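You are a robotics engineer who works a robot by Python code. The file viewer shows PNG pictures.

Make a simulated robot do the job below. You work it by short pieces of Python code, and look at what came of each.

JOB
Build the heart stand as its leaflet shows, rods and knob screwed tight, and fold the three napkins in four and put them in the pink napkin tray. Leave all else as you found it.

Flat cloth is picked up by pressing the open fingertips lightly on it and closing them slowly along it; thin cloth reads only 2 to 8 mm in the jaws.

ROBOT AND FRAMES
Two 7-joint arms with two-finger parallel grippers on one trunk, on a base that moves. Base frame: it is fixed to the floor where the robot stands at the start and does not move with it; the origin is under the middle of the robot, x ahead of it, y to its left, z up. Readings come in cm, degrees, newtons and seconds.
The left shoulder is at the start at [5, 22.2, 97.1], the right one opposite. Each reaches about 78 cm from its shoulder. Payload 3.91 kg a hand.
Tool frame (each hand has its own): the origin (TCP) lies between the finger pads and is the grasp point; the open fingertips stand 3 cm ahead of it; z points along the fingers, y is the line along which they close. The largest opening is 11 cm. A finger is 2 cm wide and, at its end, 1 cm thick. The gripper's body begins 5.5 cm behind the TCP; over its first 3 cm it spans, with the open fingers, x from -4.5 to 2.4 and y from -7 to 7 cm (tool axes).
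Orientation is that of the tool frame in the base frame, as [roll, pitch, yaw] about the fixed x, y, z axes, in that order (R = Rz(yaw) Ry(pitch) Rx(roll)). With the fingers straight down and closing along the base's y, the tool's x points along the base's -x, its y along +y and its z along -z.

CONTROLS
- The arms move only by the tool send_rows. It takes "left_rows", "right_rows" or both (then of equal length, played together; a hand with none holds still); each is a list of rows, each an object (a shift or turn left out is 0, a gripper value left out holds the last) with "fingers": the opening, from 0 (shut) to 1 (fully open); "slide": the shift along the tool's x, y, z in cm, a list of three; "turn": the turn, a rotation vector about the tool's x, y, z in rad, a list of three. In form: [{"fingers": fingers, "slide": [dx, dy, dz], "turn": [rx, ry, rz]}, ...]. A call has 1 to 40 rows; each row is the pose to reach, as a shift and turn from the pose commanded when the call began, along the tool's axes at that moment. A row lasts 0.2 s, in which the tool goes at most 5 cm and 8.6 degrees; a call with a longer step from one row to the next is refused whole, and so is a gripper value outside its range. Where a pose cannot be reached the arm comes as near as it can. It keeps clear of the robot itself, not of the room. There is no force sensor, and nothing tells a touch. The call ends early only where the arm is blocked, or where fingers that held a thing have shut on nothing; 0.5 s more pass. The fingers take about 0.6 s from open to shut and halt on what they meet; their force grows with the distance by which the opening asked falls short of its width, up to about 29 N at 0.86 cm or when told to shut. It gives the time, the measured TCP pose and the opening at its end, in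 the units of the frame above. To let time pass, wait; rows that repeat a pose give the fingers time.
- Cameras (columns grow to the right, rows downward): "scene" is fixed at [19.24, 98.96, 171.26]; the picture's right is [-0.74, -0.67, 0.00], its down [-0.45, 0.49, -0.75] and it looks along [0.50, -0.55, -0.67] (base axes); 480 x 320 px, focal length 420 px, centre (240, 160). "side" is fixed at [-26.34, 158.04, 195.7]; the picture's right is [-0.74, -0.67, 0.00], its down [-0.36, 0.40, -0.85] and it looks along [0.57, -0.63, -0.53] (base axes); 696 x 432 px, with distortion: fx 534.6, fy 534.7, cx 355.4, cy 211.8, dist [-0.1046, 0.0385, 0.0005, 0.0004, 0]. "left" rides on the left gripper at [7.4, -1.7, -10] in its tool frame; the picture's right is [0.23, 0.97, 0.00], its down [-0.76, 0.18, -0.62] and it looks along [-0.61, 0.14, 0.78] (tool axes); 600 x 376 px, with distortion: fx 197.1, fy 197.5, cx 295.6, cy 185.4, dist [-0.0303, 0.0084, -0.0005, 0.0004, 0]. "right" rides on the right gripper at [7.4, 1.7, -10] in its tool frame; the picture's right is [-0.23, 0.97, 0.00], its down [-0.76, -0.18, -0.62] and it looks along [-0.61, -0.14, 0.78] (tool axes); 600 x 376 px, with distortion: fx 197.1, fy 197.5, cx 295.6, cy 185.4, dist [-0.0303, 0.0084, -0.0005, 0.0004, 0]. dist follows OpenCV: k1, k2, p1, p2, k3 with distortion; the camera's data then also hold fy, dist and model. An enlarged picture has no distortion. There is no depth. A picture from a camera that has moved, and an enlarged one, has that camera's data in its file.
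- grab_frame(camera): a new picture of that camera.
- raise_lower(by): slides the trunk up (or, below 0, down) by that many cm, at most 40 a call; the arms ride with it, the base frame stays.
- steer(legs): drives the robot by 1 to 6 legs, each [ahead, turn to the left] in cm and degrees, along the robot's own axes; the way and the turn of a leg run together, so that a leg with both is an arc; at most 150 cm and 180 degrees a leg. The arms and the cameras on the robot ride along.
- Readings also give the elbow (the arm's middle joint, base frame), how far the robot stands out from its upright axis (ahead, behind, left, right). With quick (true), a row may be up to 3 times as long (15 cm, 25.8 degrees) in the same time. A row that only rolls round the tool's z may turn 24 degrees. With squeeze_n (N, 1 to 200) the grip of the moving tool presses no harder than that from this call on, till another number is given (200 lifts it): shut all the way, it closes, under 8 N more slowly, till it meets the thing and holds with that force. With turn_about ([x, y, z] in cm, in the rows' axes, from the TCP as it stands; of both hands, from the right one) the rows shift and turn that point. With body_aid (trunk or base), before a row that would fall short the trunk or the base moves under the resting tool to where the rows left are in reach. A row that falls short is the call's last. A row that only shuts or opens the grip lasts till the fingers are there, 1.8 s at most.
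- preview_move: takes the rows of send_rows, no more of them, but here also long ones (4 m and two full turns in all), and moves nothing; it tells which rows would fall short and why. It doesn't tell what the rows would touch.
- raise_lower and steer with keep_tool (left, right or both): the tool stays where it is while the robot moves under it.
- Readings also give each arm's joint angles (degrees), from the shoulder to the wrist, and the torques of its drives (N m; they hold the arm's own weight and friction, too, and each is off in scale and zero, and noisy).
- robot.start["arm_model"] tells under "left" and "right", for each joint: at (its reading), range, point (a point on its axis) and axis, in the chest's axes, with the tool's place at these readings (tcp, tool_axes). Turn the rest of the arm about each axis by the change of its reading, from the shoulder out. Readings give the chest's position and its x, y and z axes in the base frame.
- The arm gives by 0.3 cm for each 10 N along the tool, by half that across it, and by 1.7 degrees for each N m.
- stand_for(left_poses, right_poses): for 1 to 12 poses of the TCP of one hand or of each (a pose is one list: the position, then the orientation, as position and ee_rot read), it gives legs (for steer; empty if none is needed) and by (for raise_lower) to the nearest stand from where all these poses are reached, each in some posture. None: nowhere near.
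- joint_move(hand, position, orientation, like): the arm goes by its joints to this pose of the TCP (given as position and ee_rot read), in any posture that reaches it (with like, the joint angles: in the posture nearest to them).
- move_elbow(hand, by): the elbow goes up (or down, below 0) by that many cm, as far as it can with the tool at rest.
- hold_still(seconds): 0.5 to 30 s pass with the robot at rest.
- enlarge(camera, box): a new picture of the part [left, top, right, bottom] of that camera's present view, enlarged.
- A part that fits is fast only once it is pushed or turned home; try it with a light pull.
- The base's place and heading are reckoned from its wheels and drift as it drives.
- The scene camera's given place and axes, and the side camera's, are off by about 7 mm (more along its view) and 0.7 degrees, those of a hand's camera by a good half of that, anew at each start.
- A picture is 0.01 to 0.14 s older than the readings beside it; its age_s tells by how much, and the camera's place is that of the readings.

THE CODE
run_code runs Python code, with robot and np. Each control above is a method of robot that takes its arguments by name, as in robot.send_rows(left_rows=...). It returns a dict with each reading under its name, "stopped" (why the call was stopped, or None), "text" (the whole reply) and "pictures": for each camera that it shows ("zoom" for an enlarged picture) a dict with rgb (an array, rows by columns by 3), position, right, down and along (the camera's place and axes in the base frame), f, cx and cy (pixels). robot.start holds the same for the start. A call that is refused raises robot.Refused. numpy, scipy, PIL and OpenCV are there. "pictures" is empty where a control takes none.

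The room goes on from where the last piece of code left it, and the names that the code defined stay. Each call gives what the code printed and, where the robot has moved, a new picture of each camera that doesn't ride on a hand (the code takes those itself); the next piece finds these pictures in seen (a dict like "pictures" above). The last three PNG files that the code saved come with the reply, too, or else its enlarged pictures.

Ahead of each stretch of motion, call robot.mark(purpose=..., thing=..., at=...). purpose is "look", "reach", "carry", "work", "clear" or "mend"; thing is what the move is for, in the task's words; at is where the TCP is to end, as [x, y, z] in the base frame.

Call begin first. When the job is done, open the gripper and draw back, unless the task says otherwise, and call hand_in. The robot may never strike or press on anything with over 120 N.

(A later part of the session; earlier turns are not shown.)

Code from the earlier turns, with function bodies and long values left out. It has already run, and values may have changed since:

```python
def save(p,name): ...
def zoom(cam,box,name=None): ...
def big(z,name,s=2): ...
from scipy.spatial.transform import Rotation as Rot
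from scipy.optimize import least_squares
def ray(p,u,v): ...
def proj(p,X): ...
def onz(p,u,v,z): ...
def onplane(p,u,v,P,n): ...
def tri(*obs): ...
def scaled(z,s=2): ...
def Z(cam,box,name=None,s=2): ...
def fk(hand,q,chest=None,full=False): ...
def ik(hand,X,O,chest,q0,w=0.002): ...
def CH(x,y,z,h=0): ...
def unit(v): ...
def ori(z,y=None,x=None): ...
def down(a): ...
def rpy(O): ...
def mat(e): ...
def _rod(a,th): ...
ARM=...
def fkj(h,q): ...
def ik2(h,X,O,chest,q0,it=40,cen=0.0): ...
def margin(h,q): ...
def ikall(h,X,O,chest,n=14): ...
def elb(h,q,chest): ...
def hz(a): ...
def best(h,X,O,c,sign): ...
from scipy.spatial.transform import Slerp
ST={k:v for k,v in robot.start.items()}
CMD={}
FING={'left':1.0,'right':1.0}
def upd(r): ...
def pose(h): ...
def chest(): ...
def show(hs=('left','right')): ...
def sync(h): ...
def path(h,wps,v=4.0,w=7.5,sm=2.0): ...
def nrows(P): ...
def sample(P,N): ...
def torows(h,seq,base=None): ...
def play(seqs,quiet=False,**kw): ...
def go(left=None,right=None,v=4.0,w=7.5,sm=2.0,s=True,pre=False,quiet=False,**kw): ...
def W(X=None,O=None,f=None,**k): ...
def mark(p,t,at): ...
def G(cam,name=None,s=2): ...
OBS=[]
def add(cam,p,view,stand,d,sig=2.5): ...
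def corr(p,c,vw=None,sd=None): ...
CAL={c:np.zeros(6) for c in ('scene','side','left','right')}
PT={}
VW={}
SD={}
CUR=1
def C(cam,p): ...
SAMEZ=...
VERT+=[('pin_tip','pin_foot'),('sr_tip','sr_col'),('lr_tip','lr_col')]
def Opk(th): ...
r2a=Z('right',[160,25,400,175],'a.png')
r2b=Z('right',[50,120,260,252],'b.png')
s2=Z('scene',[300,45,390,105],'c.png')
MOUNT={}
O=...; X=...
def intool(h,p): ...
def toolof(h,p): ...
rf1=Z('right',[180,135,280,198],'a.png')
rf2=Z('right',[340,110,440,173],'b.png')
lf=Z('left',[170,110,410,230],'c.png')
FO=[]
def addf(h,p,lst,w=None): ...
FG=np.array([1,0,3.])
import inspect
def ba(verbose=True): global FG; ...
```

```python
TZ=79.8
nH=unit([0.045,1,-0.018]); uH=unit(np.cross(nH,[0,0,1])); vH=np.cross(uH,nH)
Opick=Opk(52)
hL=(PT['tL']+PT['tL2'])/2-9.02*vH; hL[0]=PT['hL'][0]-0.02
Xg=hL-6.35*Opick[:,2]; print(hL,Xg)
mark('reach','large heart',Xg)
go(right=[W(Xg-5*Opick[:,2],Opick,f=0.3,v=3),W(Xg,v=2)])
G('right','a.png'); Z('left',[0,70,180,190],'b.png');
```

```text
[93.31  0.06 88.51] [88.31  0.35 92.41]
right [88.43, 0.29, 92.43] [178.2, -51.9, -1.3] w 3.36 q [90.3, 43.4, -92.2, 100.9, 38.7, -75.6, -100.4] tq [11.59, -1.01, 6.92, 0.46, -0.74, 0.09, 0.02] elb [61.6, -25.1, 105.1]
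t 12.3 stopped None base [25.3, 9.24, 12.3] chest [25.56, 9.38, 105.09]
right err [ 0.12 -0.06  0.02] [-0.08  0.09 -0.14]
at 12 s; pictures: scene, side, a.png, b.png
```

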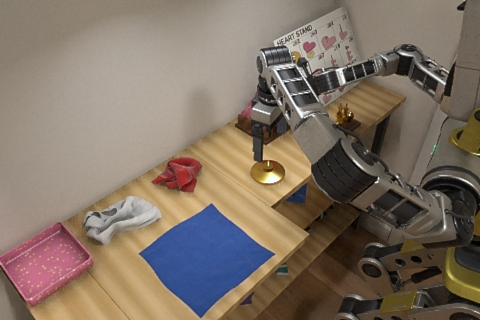

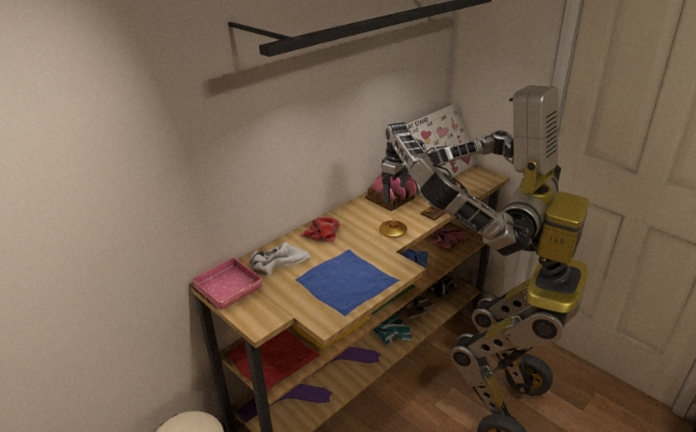

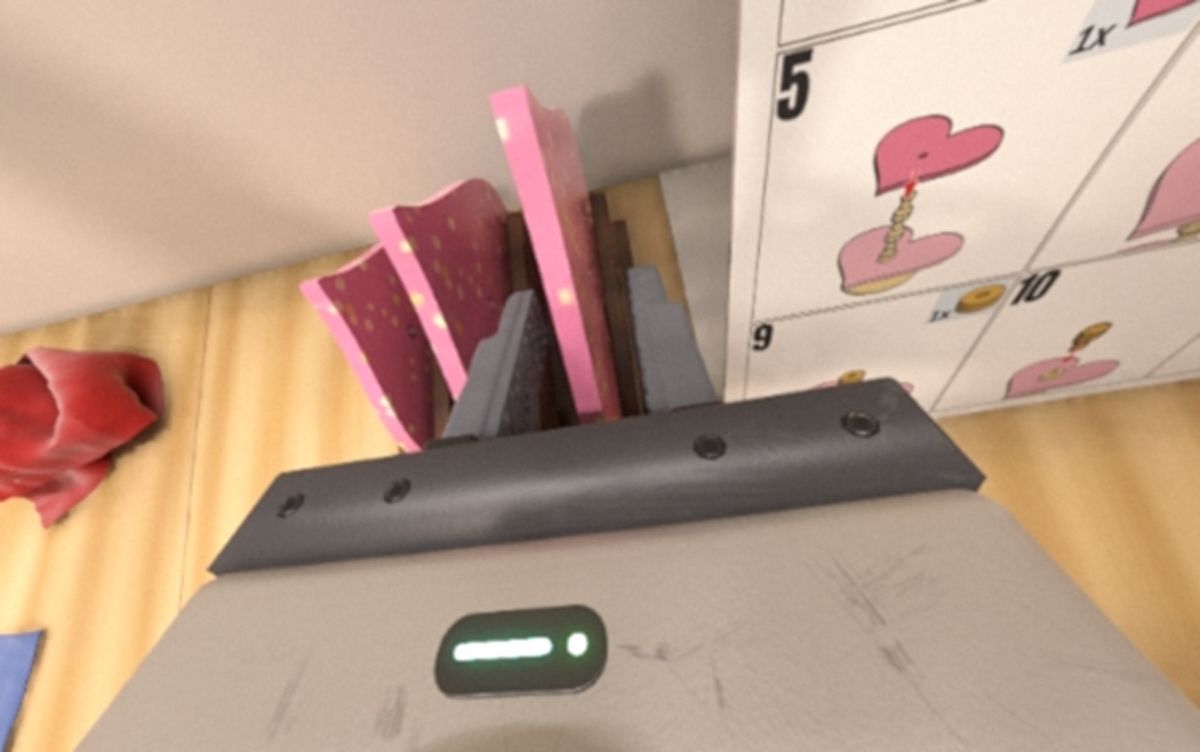

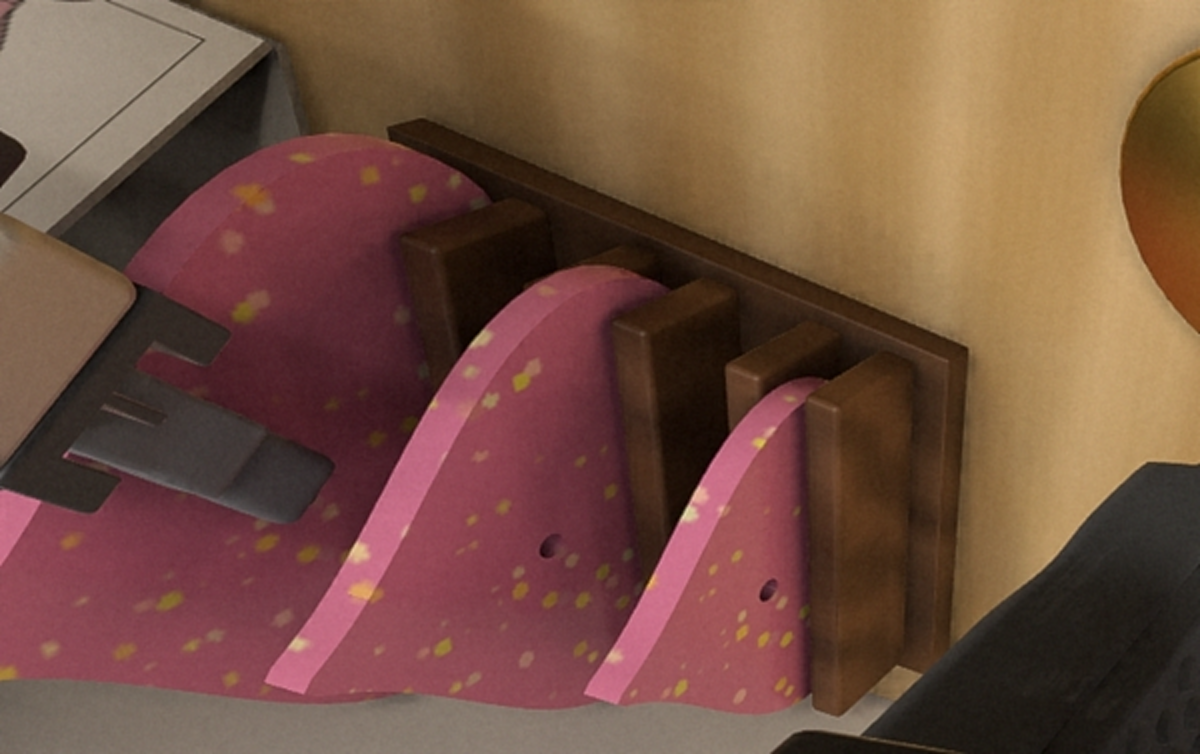

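```python
r3=Z('right',[140,30,340,155],'a.png')
def grip(h,f,n=1,**kw):
    r=upd(robot.send_rows(**{h+'_rows':[{'fingers':float(f)}]*n},**kw)); FING[h]=f; print(h,'w',ST[h+'_grip_width'],ST[h+'_position'],r['stopped']); return r
grip('right',0)
X,O=pose('right'); hT=O.T@(hL-X); print('hole in tool',hT)
PIN=PT['pin_tip'].copy()
Oput=ori(hz(10),y=[0,0,-1])
Xh=PIN+[0,0,0.4+1.2]-Oput@hT
Omid=Slerp([0,1],Rot.from_matrix([O,Oput]))(0.15).as_matrix()
wp=[W(X+6.5*vH,v=2),W(X+[-12,2,9],Omid),W(Xh+[-1.5,-3,7],Oput),W(Xh,v=2)]
go(right=wp,pre=True);
```

```text
right w 0.78 [88.41, 0.38, 92.43] None
hole in tool [-0.07  0.04  6.28]
23 rows: every row is in reach
at 13 s; pictures: scene, side, a.png
```

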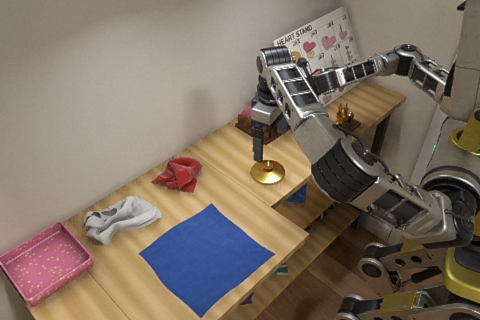

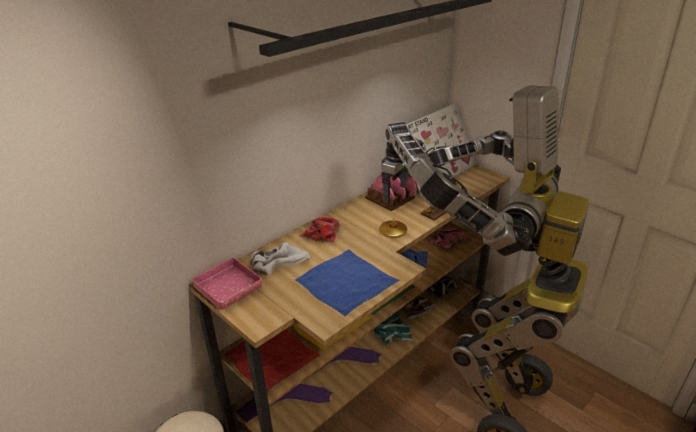

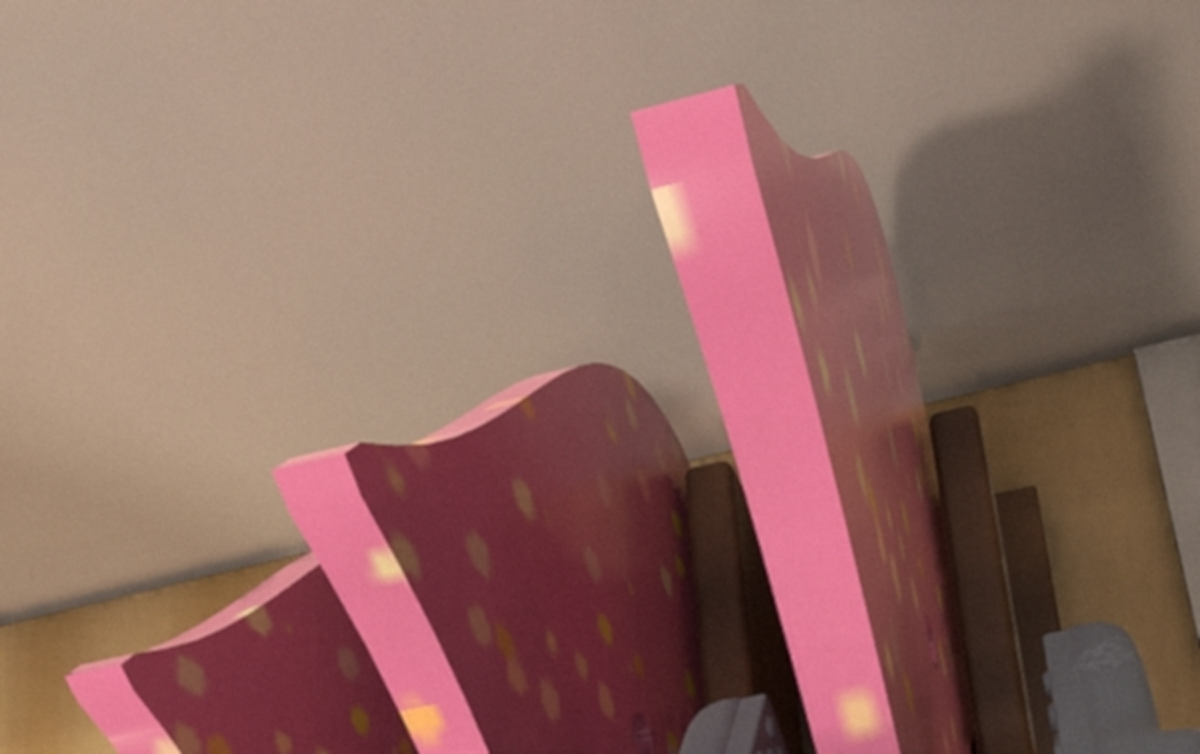

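```python
mark('carry','large heart',Xh)
go(right=wp,w=6.5)
R4=G('right','a.png'); l4=Z('left',[120,40,280,140],'b.png'); s4=Z('scene',[230,135,310,188],'c.png')
```

```text
right [70.8, 21.91, 86.66] [-90.2, -0.6, -79.8] w 0.78 q [60.6, 9.4, -99.1, 104.7, -30.5, -101.0, 4.5] tq [10.59, -2.85, 6.14, 3.58, -1.24, -0.21, -0.06] elb [60.9, -8.7, 90.3]
t 18.6 stopped None base [25.3, 9.24, 12.3] chest [25.56, 9.38, 105.08]
right err [-0.06 -0.12 -0.14] [-0.63  0.09  0.2 ]
at 19 s; pictures: scene, side, a.png, b.png, c.png
```

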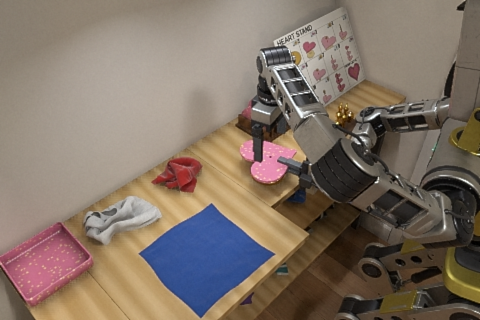

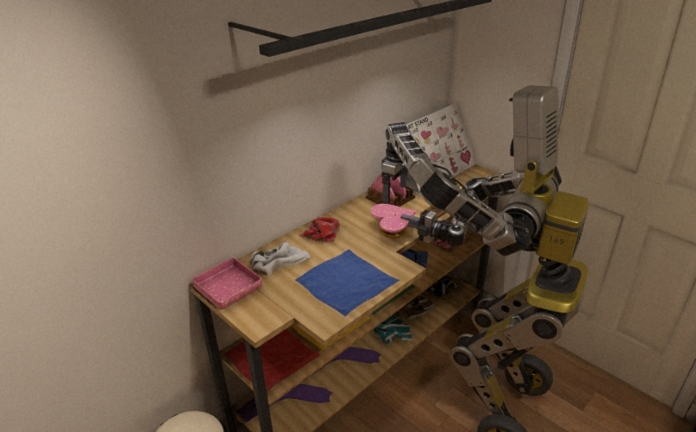

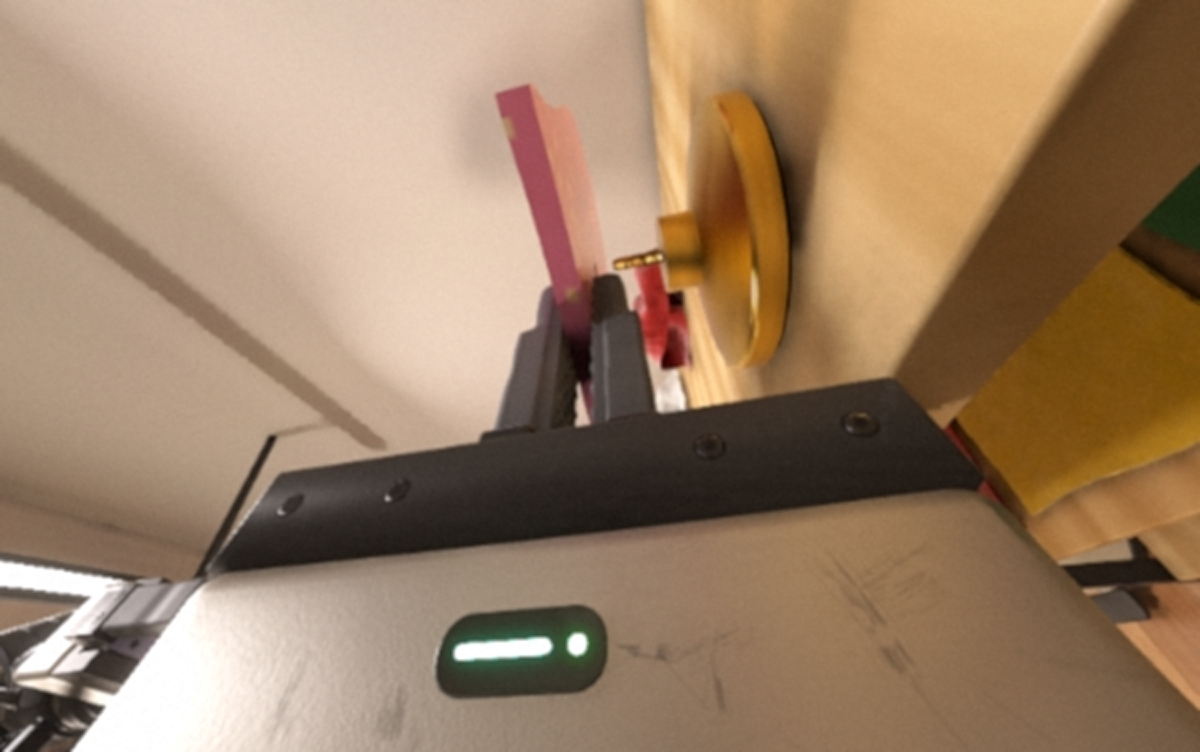

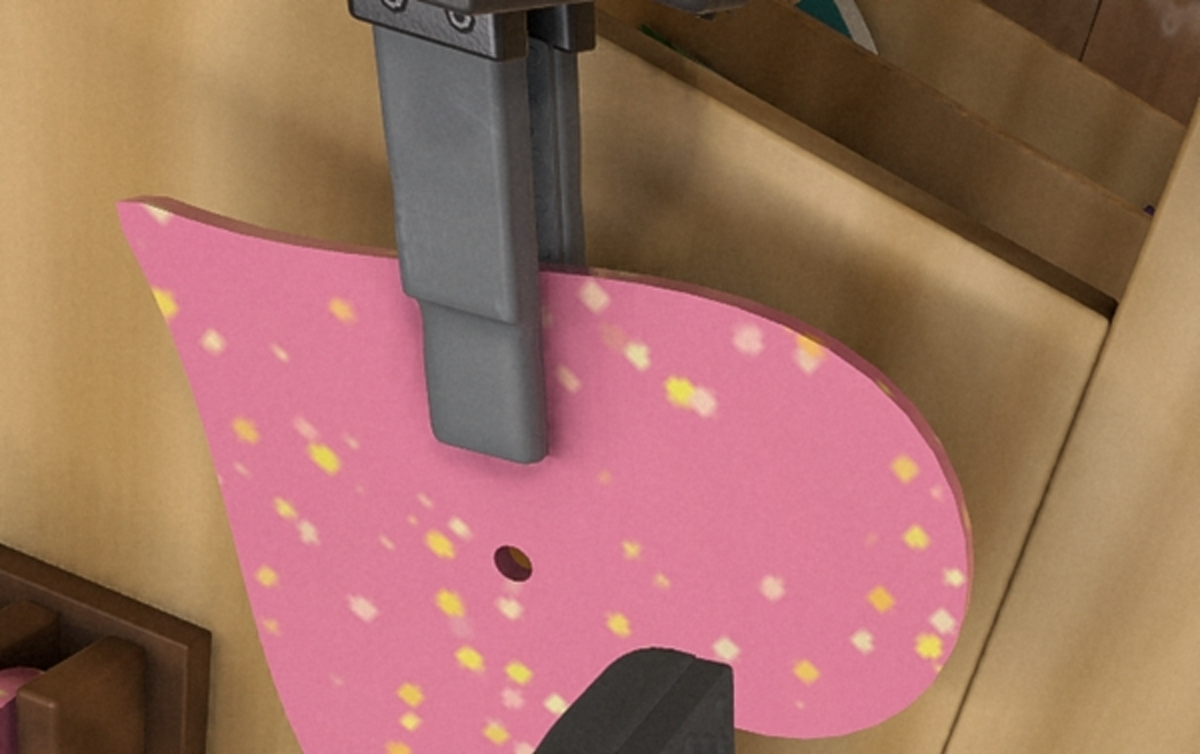

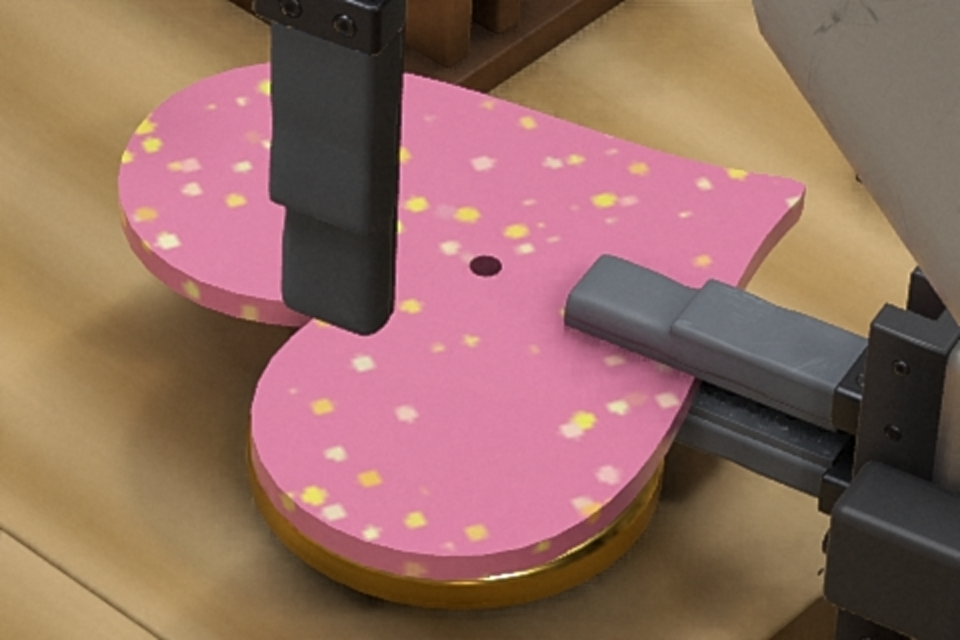

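```python
r4=Z('right',[270,100,370,163],'a.png'); d4=Z('side',[360,195,440,245],'b.png'); Z('scene',[310,85,430,165],'c.png')
X,O=pose('right')
print(proj(C('right',r4),[PT['pin_tip'],PT['pin_foot'],X+O@(hT+[0,.4,0])]))
```

```text
[[500.37 380.83]
 [789.88 321.87]
 [360.01 402.78]]
at 19 s; pictures: a.png, b.png, c.png
```

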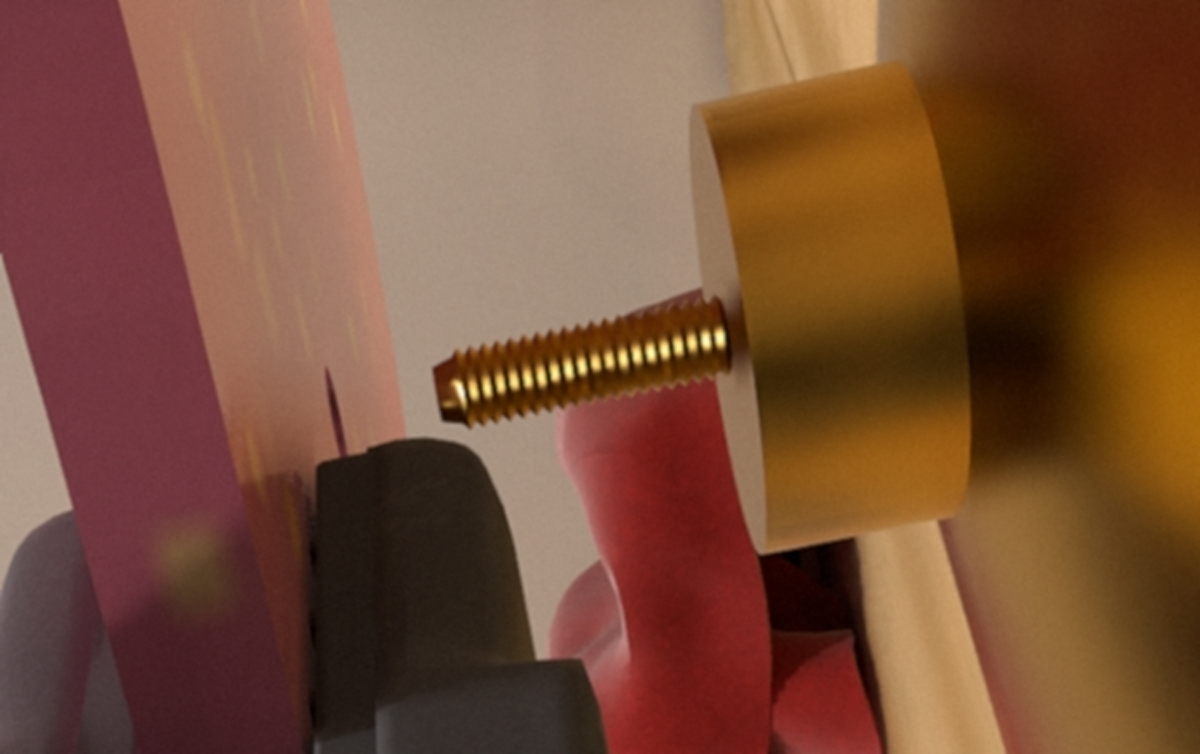

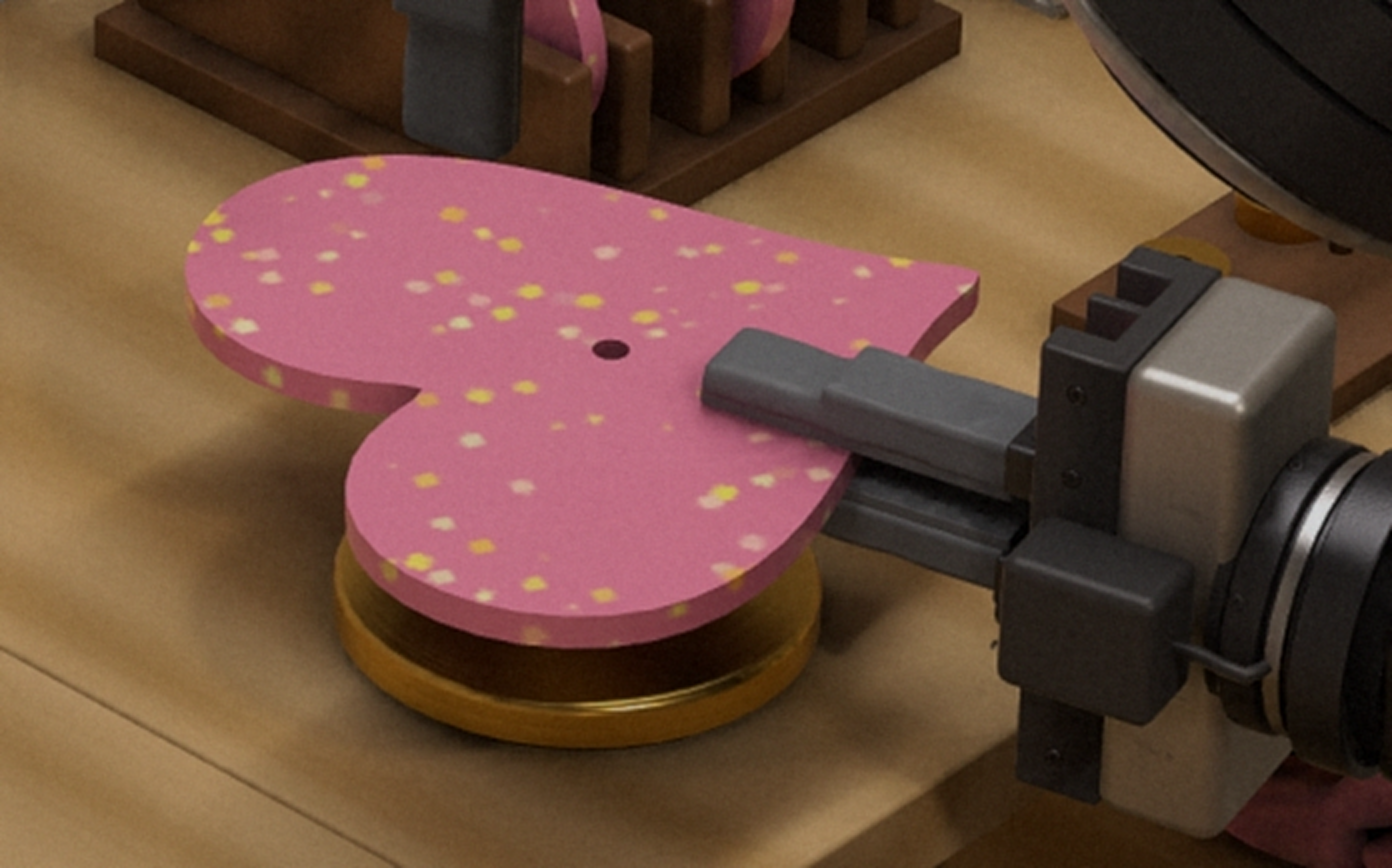

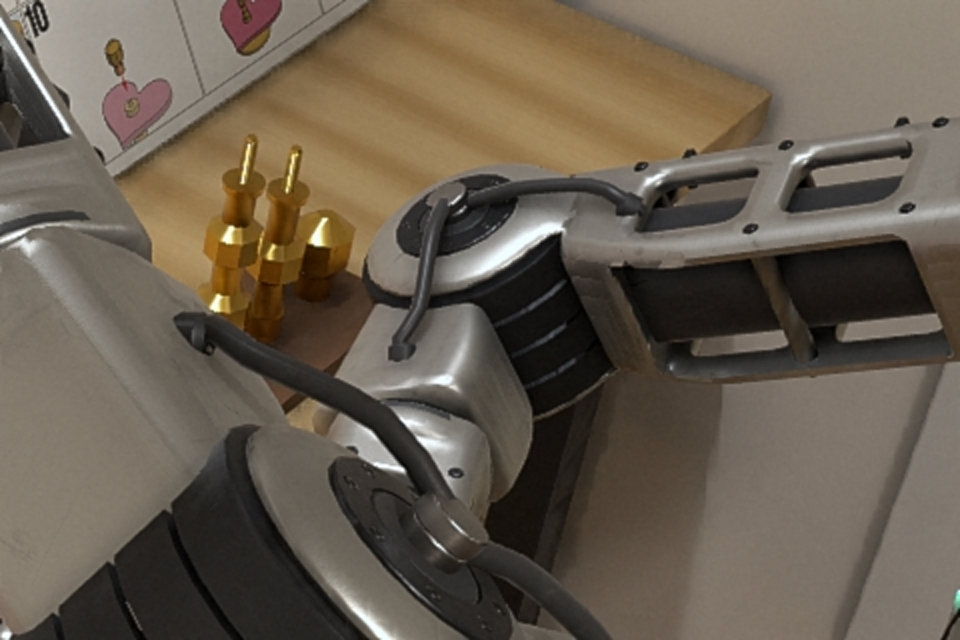

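```python
src=inspect.getsource(ba) if False else None
add('right',r3,'r3',1,{'tL':(631,112),'tL2':(736,84),'tM':(274,468),'tM2':(346,452),'tS':(66,677),'tS2':(122,665)},sig=7)
add('right',r4,'r4',1,{'pin_tip':(437,394),'pin_foot':(727,336)},sig=3)
add('left',l4,'l1',1,{'A_hole':(513,563),'A_s1':(324,458),'A_s2':(880,598),'A_s3':(450,603),'A_s4':(679,391),'A_tip':(117,205)})
add('scene',s4,'s',1,{'A_hole':(485,266),'A_s1':(604,201),'A_s2':(370,478),'A_s3':(467,215),'A_s4':(583,420),'A_tip':(806,186)},sig=2)
add('side',d4,'d',1,{'A_hole':(611,349),'A_s1':(747,288),'A_s2':(482,546),'A_s3':(590,301),'A_s4':(724,493),'A_tip':(979,273)},sig=2)
ba(['pin_tip','pin_foot','A_hole','A_s1','A_s2','A_s3','A_s4','A_tip','w1','lr_tip','lr_col','board_fl_top','tM','tS','hM','hS'])
def CV(cam,p,view): return corr(p,CAL[cam],VW.get(view))
q=CV('right',r4,'r4'); o,d=ray(q,336,416); Hb=PT['A_hole']-[0,0,.8]; print('hole bottom vs ray',(Hb-o)-d*((Hb-o)@d), proj(q,Hb),VW['r4'])
print('tool',pose('right')[1].T@(PT['A_hole']-pose('right')[0]))
```

```text
rms px 1.0890480349372005 bad [('r0', 'knob', array([-0., 10.]))]
scene [ 0.48  0.19  0.31 -0.15 -0.34  0.18] [0.32 0.4  0.32 0.18 0.14 0.14]
side [ 1.15  0.45 -0.89 -0.03 -0.5   0.01] [0.47 0.59 0.48 0.17 0.13 0.14]
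left [ 0.36 -0.06 -0.44 -0.53  0.37 -0.21] [0.05 0.07 0.1  0.18 0.13 0.1 ]
right [ 0.23  0.29  0.06  0.02  0.01 -0.31] [0.02 0.05 0.08 0.11 0.07 0.08]
stands {0: array([-0.14,  0.27,  0.4 ])} finger [0.99 0.09 2.95]
pin_tip [76.9  23.11 85.58] [0.06 0.05 0.06]
pin_foot [76.9  23.12 83.44] [0.06 0.05 0.06]
A_hole [76.45 22.85 87.12] [0.1  0.09 0.13]
A_s1 [75.82 18.87 87.1 ] [0.1  0.1  0.14]
A_s2 [73.67 30.59 87.05] [0.09 0.08 0.12]
A_s3 [78.03 21.64 87.12] [0.1  0.1  0.13]
A_s4 [71.13 25.59 87.07] [0.09 0.08 0.12]
A_tip [72.35 15.05 87.17] [0.1  0.12 0.15]
w1 [74.05  4.62 81.88] [0.06 0.05 0.08]
lr_tip [72.15 -7.99 93.23] [0.06 0.06 0.1 ]
lr_col [72.14 -7.99 91.09] [0.06 0.06 0.1 ]
board_fl_top [75.95  6.87 80.99] [0.06 0.06 0.08]
tM [93.25  5.6  95.23] [0.07 0.05 0.08]
tS [93.46 10.6  92.62] [0.07 0.05 0.08]
hM [93.35  5.51 87.68] [0.26 0.25 0.25]
hS [93.57 10.55 86.49] [0.21 0.18 0.21]
hole bottom vs ray [-0.02  0.02  0.01] [335.09 420.36] [-0.    0.01 -0.03 -0.01  0.01  0.01]
tool [ 0.08 -0.48  5.72]
at 19 s; pictures: none, as the robot has not moved
```

```python
def rel(h,d,rot=None,f=None,v=1.0,sm=1.0,n=0,quiet=False,**kw):
    X,O=CMD[h]; O2=O if rot is None else Rot.from_rotvec(np.radians(rot)).as_matrix()@O
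    return go(**{h:W(X+np.array(d,float),O2,f,n=n)},v=v,sm=sm,s=False,quiet=quiet,**kw)
TZ=80.19
X0,O0=pose('right'); hT=O0.T@(PT['A_hole']-X0)
d=PT['pin_tip']-PT['A_hole']; d[2]=-0.5
mark('carry','large heart',X0+d+[0,0,-2.4])
rel('right',d,v=0.5)
X,O=pose('right'); print('hole est',X+O@hT,'pin',PT['pin_tip'])
r5=Z('right',[270,100,370,163],'a.png'); s5=Z('scene',[230,135,310,188],'b.png'); l5=Z('left',[140,85,240,148],'c.png')
P=PT['pin_tip'].copy(); P[2]=(X+O@hT)[2]
print(proj(C('scene',s5),P),proj(CV('left',l5,'l1'),P))
```

```text
right [71.28, 22.12, 86.14] [-89.9, -0.3, -79.8] w 0.78 q [60.3, 9.2, -99.2, 103.0, -31.0, -99.8, 5.5] tq [10.45, -2.44, 6.34, 3.57, -1.39, -0.13, -0.08] elb [60.7, -8.7, 90.1]
t 19.5 stopped None base [25.3, 9.24, 12.3] chest [25.56, 9.38, 105.08]
right err [-0.03 -0.17 -0.16] [-0.28 -0.15  0.2 ]
hole est [76.93 23.06 86.63] pin [76.9  23.11 85.58]
[464.07 277.58] [600.69 382.93]
at 20 s; pictures: scene, side, a.png, b.png, c.png
```

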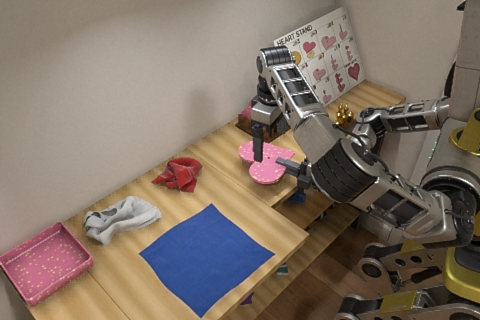

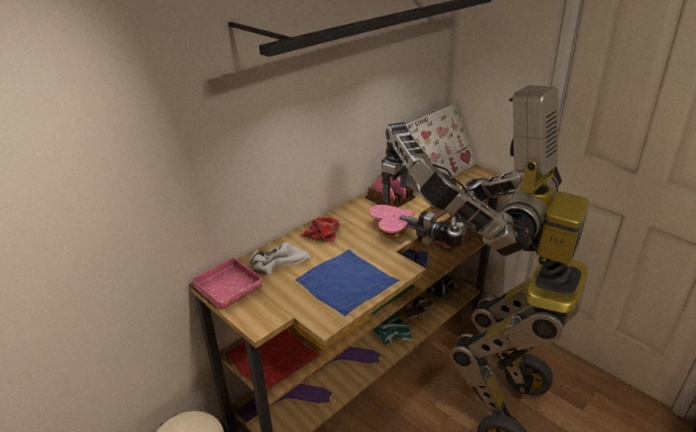

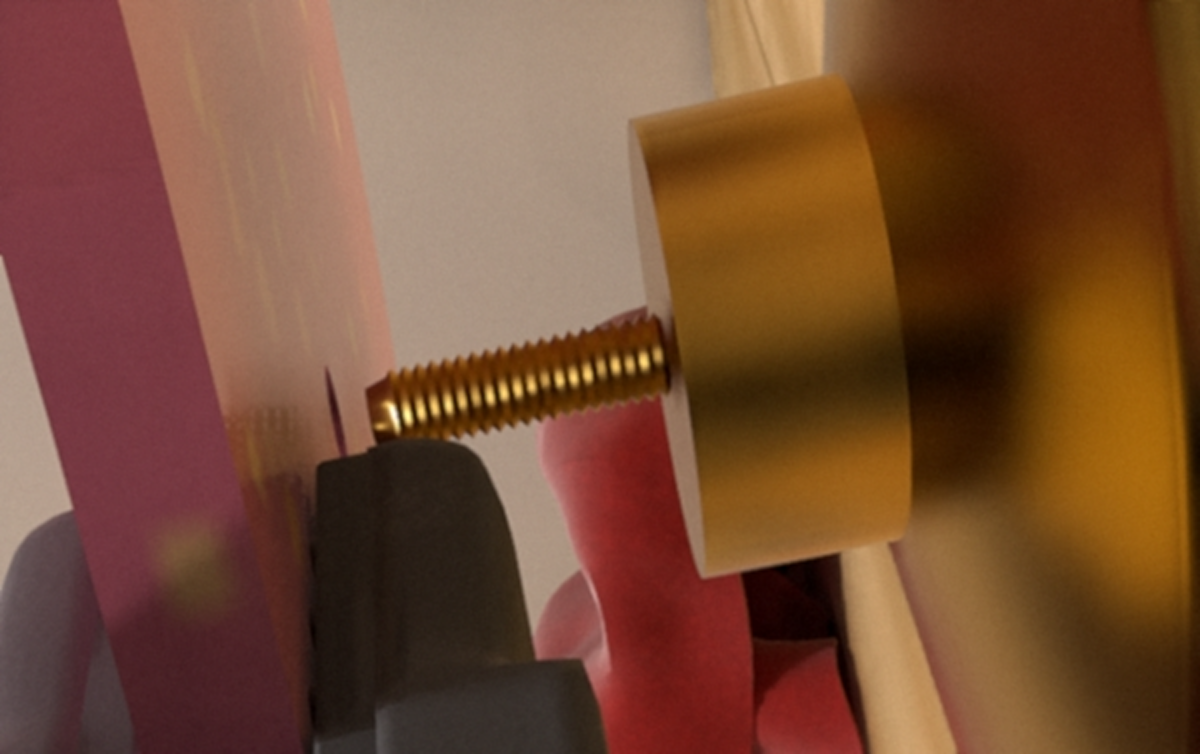

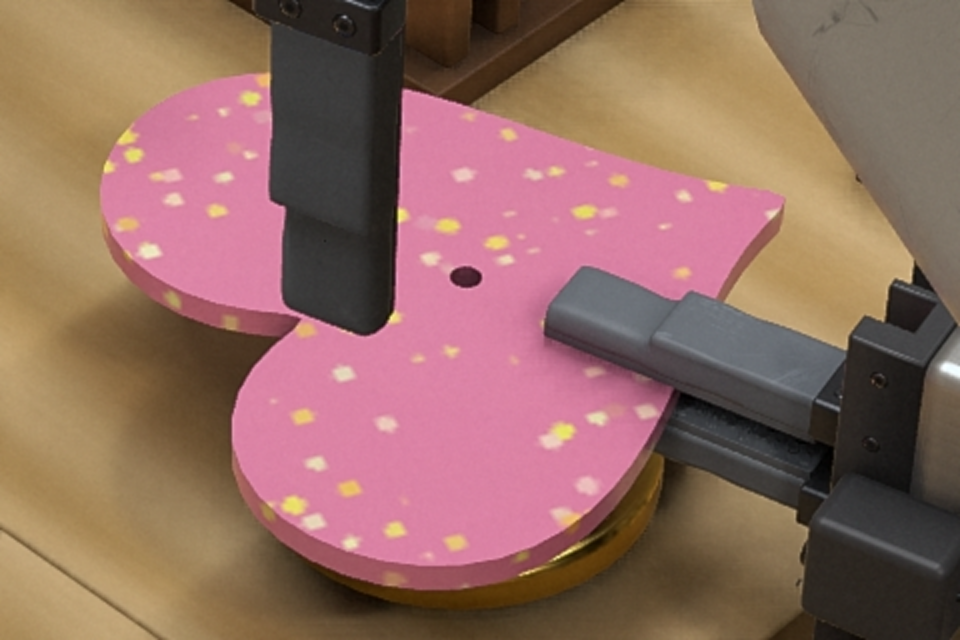

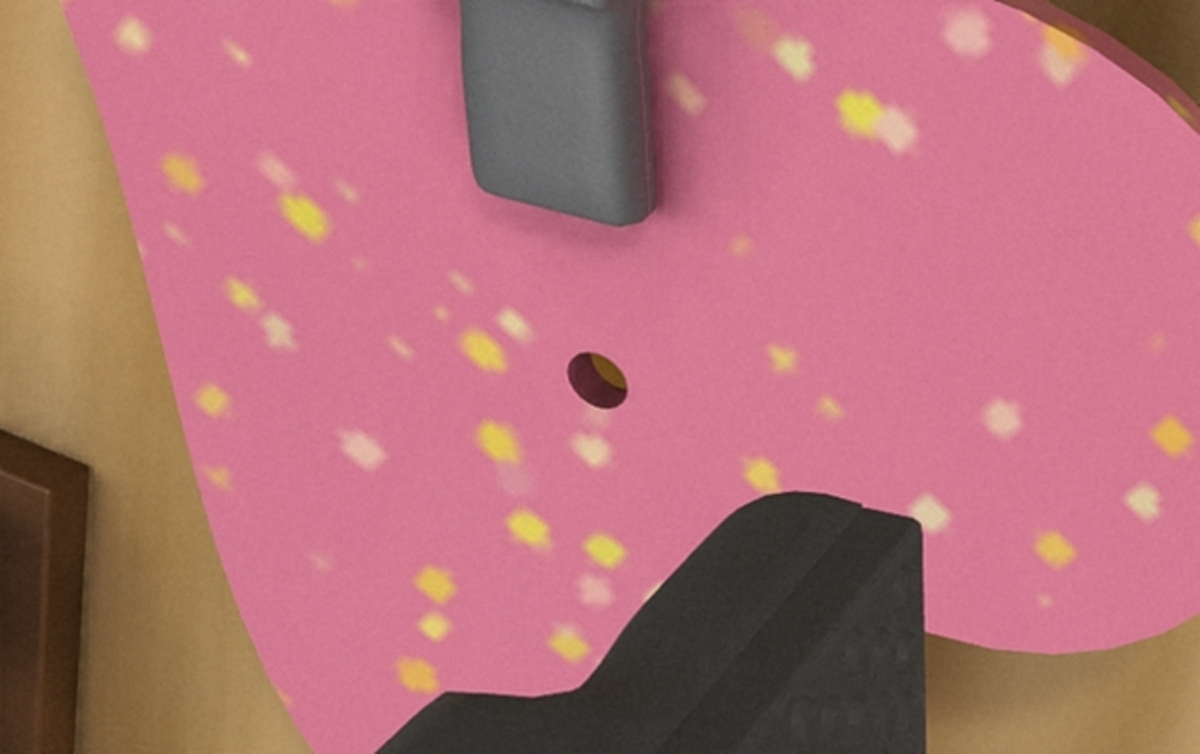

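```python
rel('right',[-0.02,0.04,-2.35],v=0.45)
r6=Z('right',[240,60,440,185],'a.png'); s6=Z('scene',[230,135,310,188],'b.png')
```

```text
right [71.27, 22.19, 83.78] [-89.9, -0.4, -79.8] w 0.78 q [58.9, 8.6, -101.5, 99.8, -32.1, -98.9, 8.7] tq [9.93, -3.96, 5.66, 3.08, -1.39, -0.15, 0.0] elb [60.3, -8.4, 89.3]
t 21.3 stopped None base [25.3, 9.24, 12.3] chest [25.56, 9.38, 104.99]
right err [-0.02 -0.14 -0.17] [-0.38 -0.17  0.2 ]
at 21 s; pictures: scene, side, a.png, b.png
```

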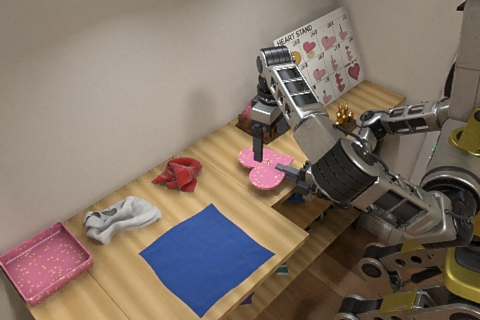

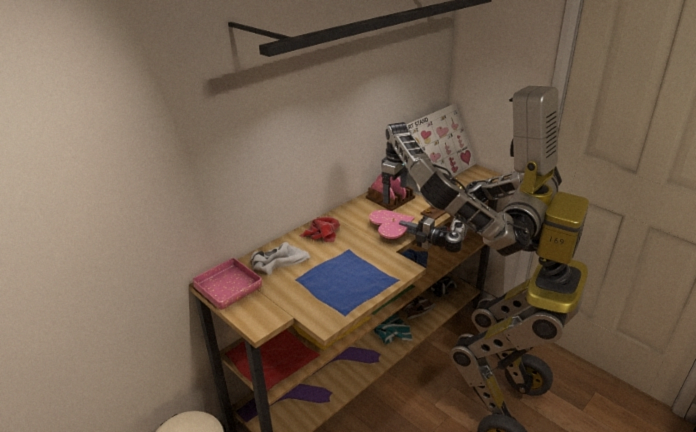

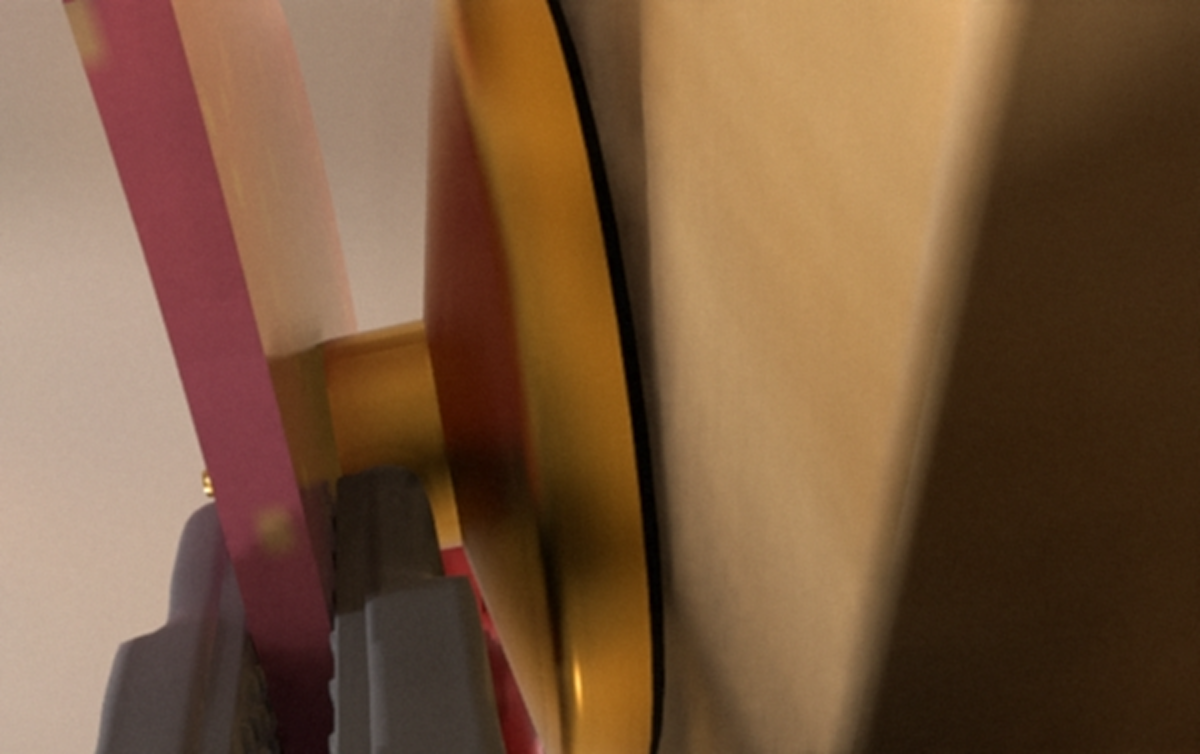

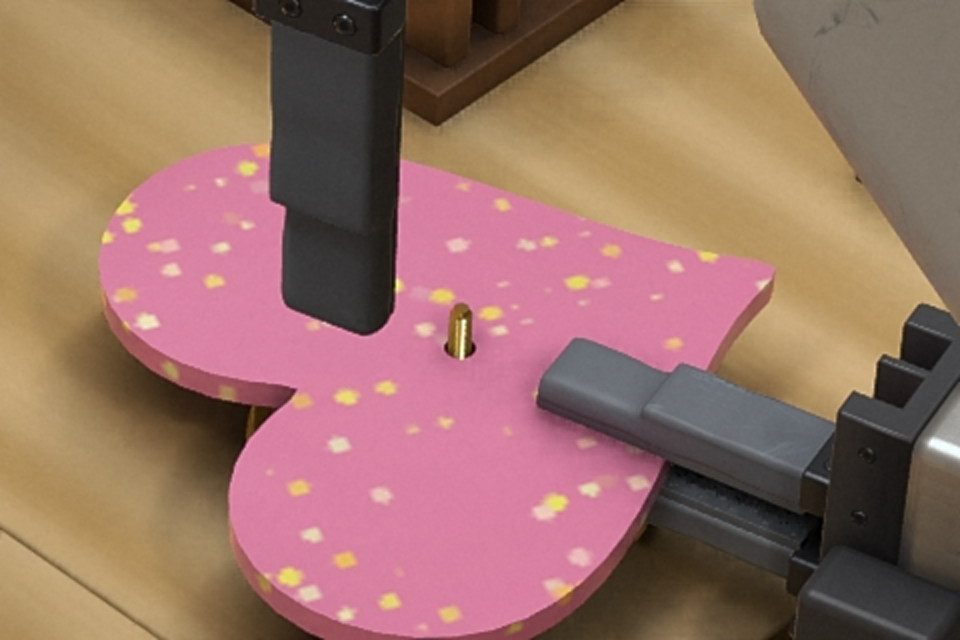

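```python
X,O=pose('right'); XputL=X.copy()
mark('clear','large heart',X-7*O[:,2])
grip('right',1.5/11)
Ow=down(178); Xw=PT['w1'].copy(); Xw[2]=84.12
wp=[W(X-6.5*O[:,2],v=2.2),W([66,14,93],Slerp([0,1],Rot.from_matrix([O,Ow]))(0.4).as_matrix(),f=0.32),W(Xw+[0,0,7],Ow),W(Xw+[0,0,3.5],v=2)]
go(right=wp,pre=True)
mark('reach','spacer',Xw)
go(right=wp)
R7=G('right','a.png'); s7=Z('scene',[230,135,310,188],'b.png')
```

```text
right w 1.47 [71.28, 22.2, 83.8] None
24 rows: right hand would fall short: row 11, 12, 13, 14, 15, 16, 17, 18, 19, 20, 21, 22, 23, 24 (row 11: the arm would meet the robot's body; short by 1.5 cm and 8.0 degrees; another posture of the arm reaches the last pose; with body_aid the robot looks for a place from which the rows are in reach)
right [65.84, 15.0, 91.68] [-118.5, 19.6, -112.9] w 3.3 q [26.0, -10.8, -55.7, 118.1, -53.3, -115.2, -22.3] tq [6.55, -5.7, 1.06, 3.83, -0.58, 0.62, -0.01] elb [47.0, -1.4, 79.6]
t 24.4 stopped None base [25.3, 9.23, 12.3] chest [25.56, 9.37, 105.13]
right err [-8.21 10.38  4.06] [-43.37 -49.44  51.22]
at 24 s; pictures: scene, side, a.png, b.png
```

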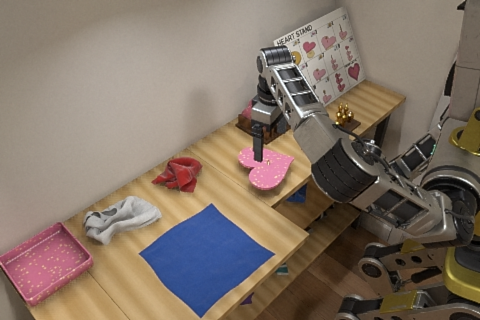

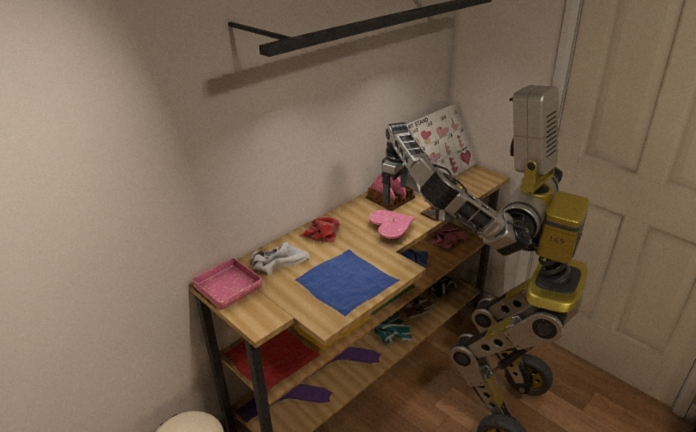

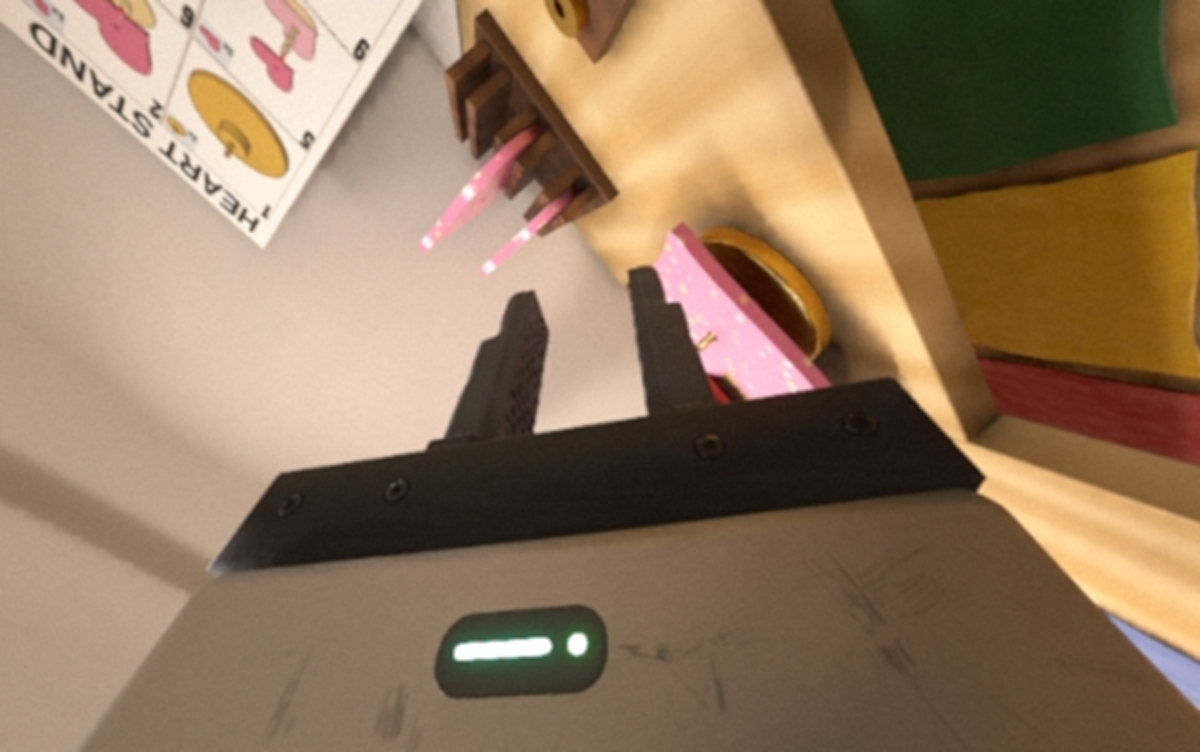

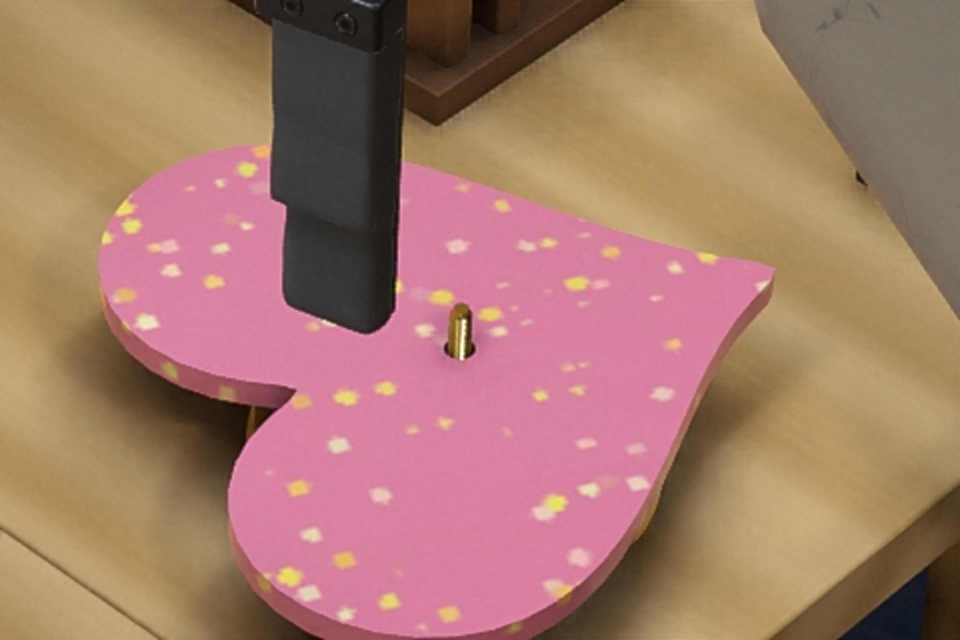

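```python
_go=go
def go(left=None,right=None,v=4.0,w=7.5,sm=2.0,s=True,pre=False,quiet=False,check=True,**kw):
    P={}
    for h,wp in (('left',left),('right',right)):
        if wp is None: continue
        if s or h not in CMD: sync(h)
        P[h]=path(h,wp if isinstance(wp,list) else [wp],v,w,sm)
    N=max(nrows(p) for p in P.values()); seqs={h:sample(p,N) for h,p in P.items()}
    if pre or check:
        idx=np.unique(np.linspace(0,N-1,min(N,40)).round().astype(int))
        r=robot.preview_move(**{h+'_rows':torows(h,[q[i] for i in idx]) for h,q in seqs.items()})
        ok='every row is in reach' in r['text'] and 'fall short' not in r['text']
        if pre: print(N,'rows:',r['text'][:260]); return ok
        if not ok: raise RuntimeError('preview: '+r['text'])
    r=play(seqs,quiet,**kw)
    for h in seqs:
        if np.linalg.norm(pose(h)[0]-CMD[h][0])>1.5: print('OFF TARGET',r['text'][:400]); sync(h)
    return r
def slerp(A,B,t): return Slerp([0,1],Rot.from_matrix([A,B]))(t).as_matrix()
X,O=pose('right')
for mid,t in [([74,10,94],0.25),([76,8,95],0.15),([74,12,92],0.4),([78,12,96],0.2)]:
    go(right=[W(mid,slerp(O,Ow,t),f=0.32),W(Xw+[0,0,7],Ow),W(Xw+[0,0,3.5],v=2)],pre=True)
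```

```text
15 rows: right hand would fall short: row 5, 6, 7, 8, 9, 10, 11, 12, 13, 14, 15 (row 5: the arm would meet the robot's body; short by 1.0 cm and 7.0 degrees; another posture of the arm reaches the last pose; with body_aid the robot looks for a place from which the rows
17 rows: right hand would fall short: row 7, 8, 9, 10, 11, 12, 13, 14, 15, 16, 17 (row 7: the arm would meet the robot's body; short by 0.4 cm and 6.0 degrees; another posture of the arm reaches the last pose; with body_aid the robot looks for a place from which the ro
15 rows: right hand would fall short: row 1, 2, 3, 4, 5, 6, 7, 8, 9, 10, 11, 12, 13, 14, 15 (row 1: the arm would meet the robot's body; short by 0.5 cm and 2.0 degrees; another posture of the arm reaches the last pose; with body_aid the robot looks for a place from wh
16 rows: right hand would fall short: row 6, 7, 8, 9, 10, 11, 12, 13, 14, 15, 16 (row 6: the arm would meet the robot's body; short by 0.9 cm and 6.0 degrees; another posture of the arm reaches the last pose; with body_aid the robot looks for a place from which the row
at 24 s; pictures: scene, side
```

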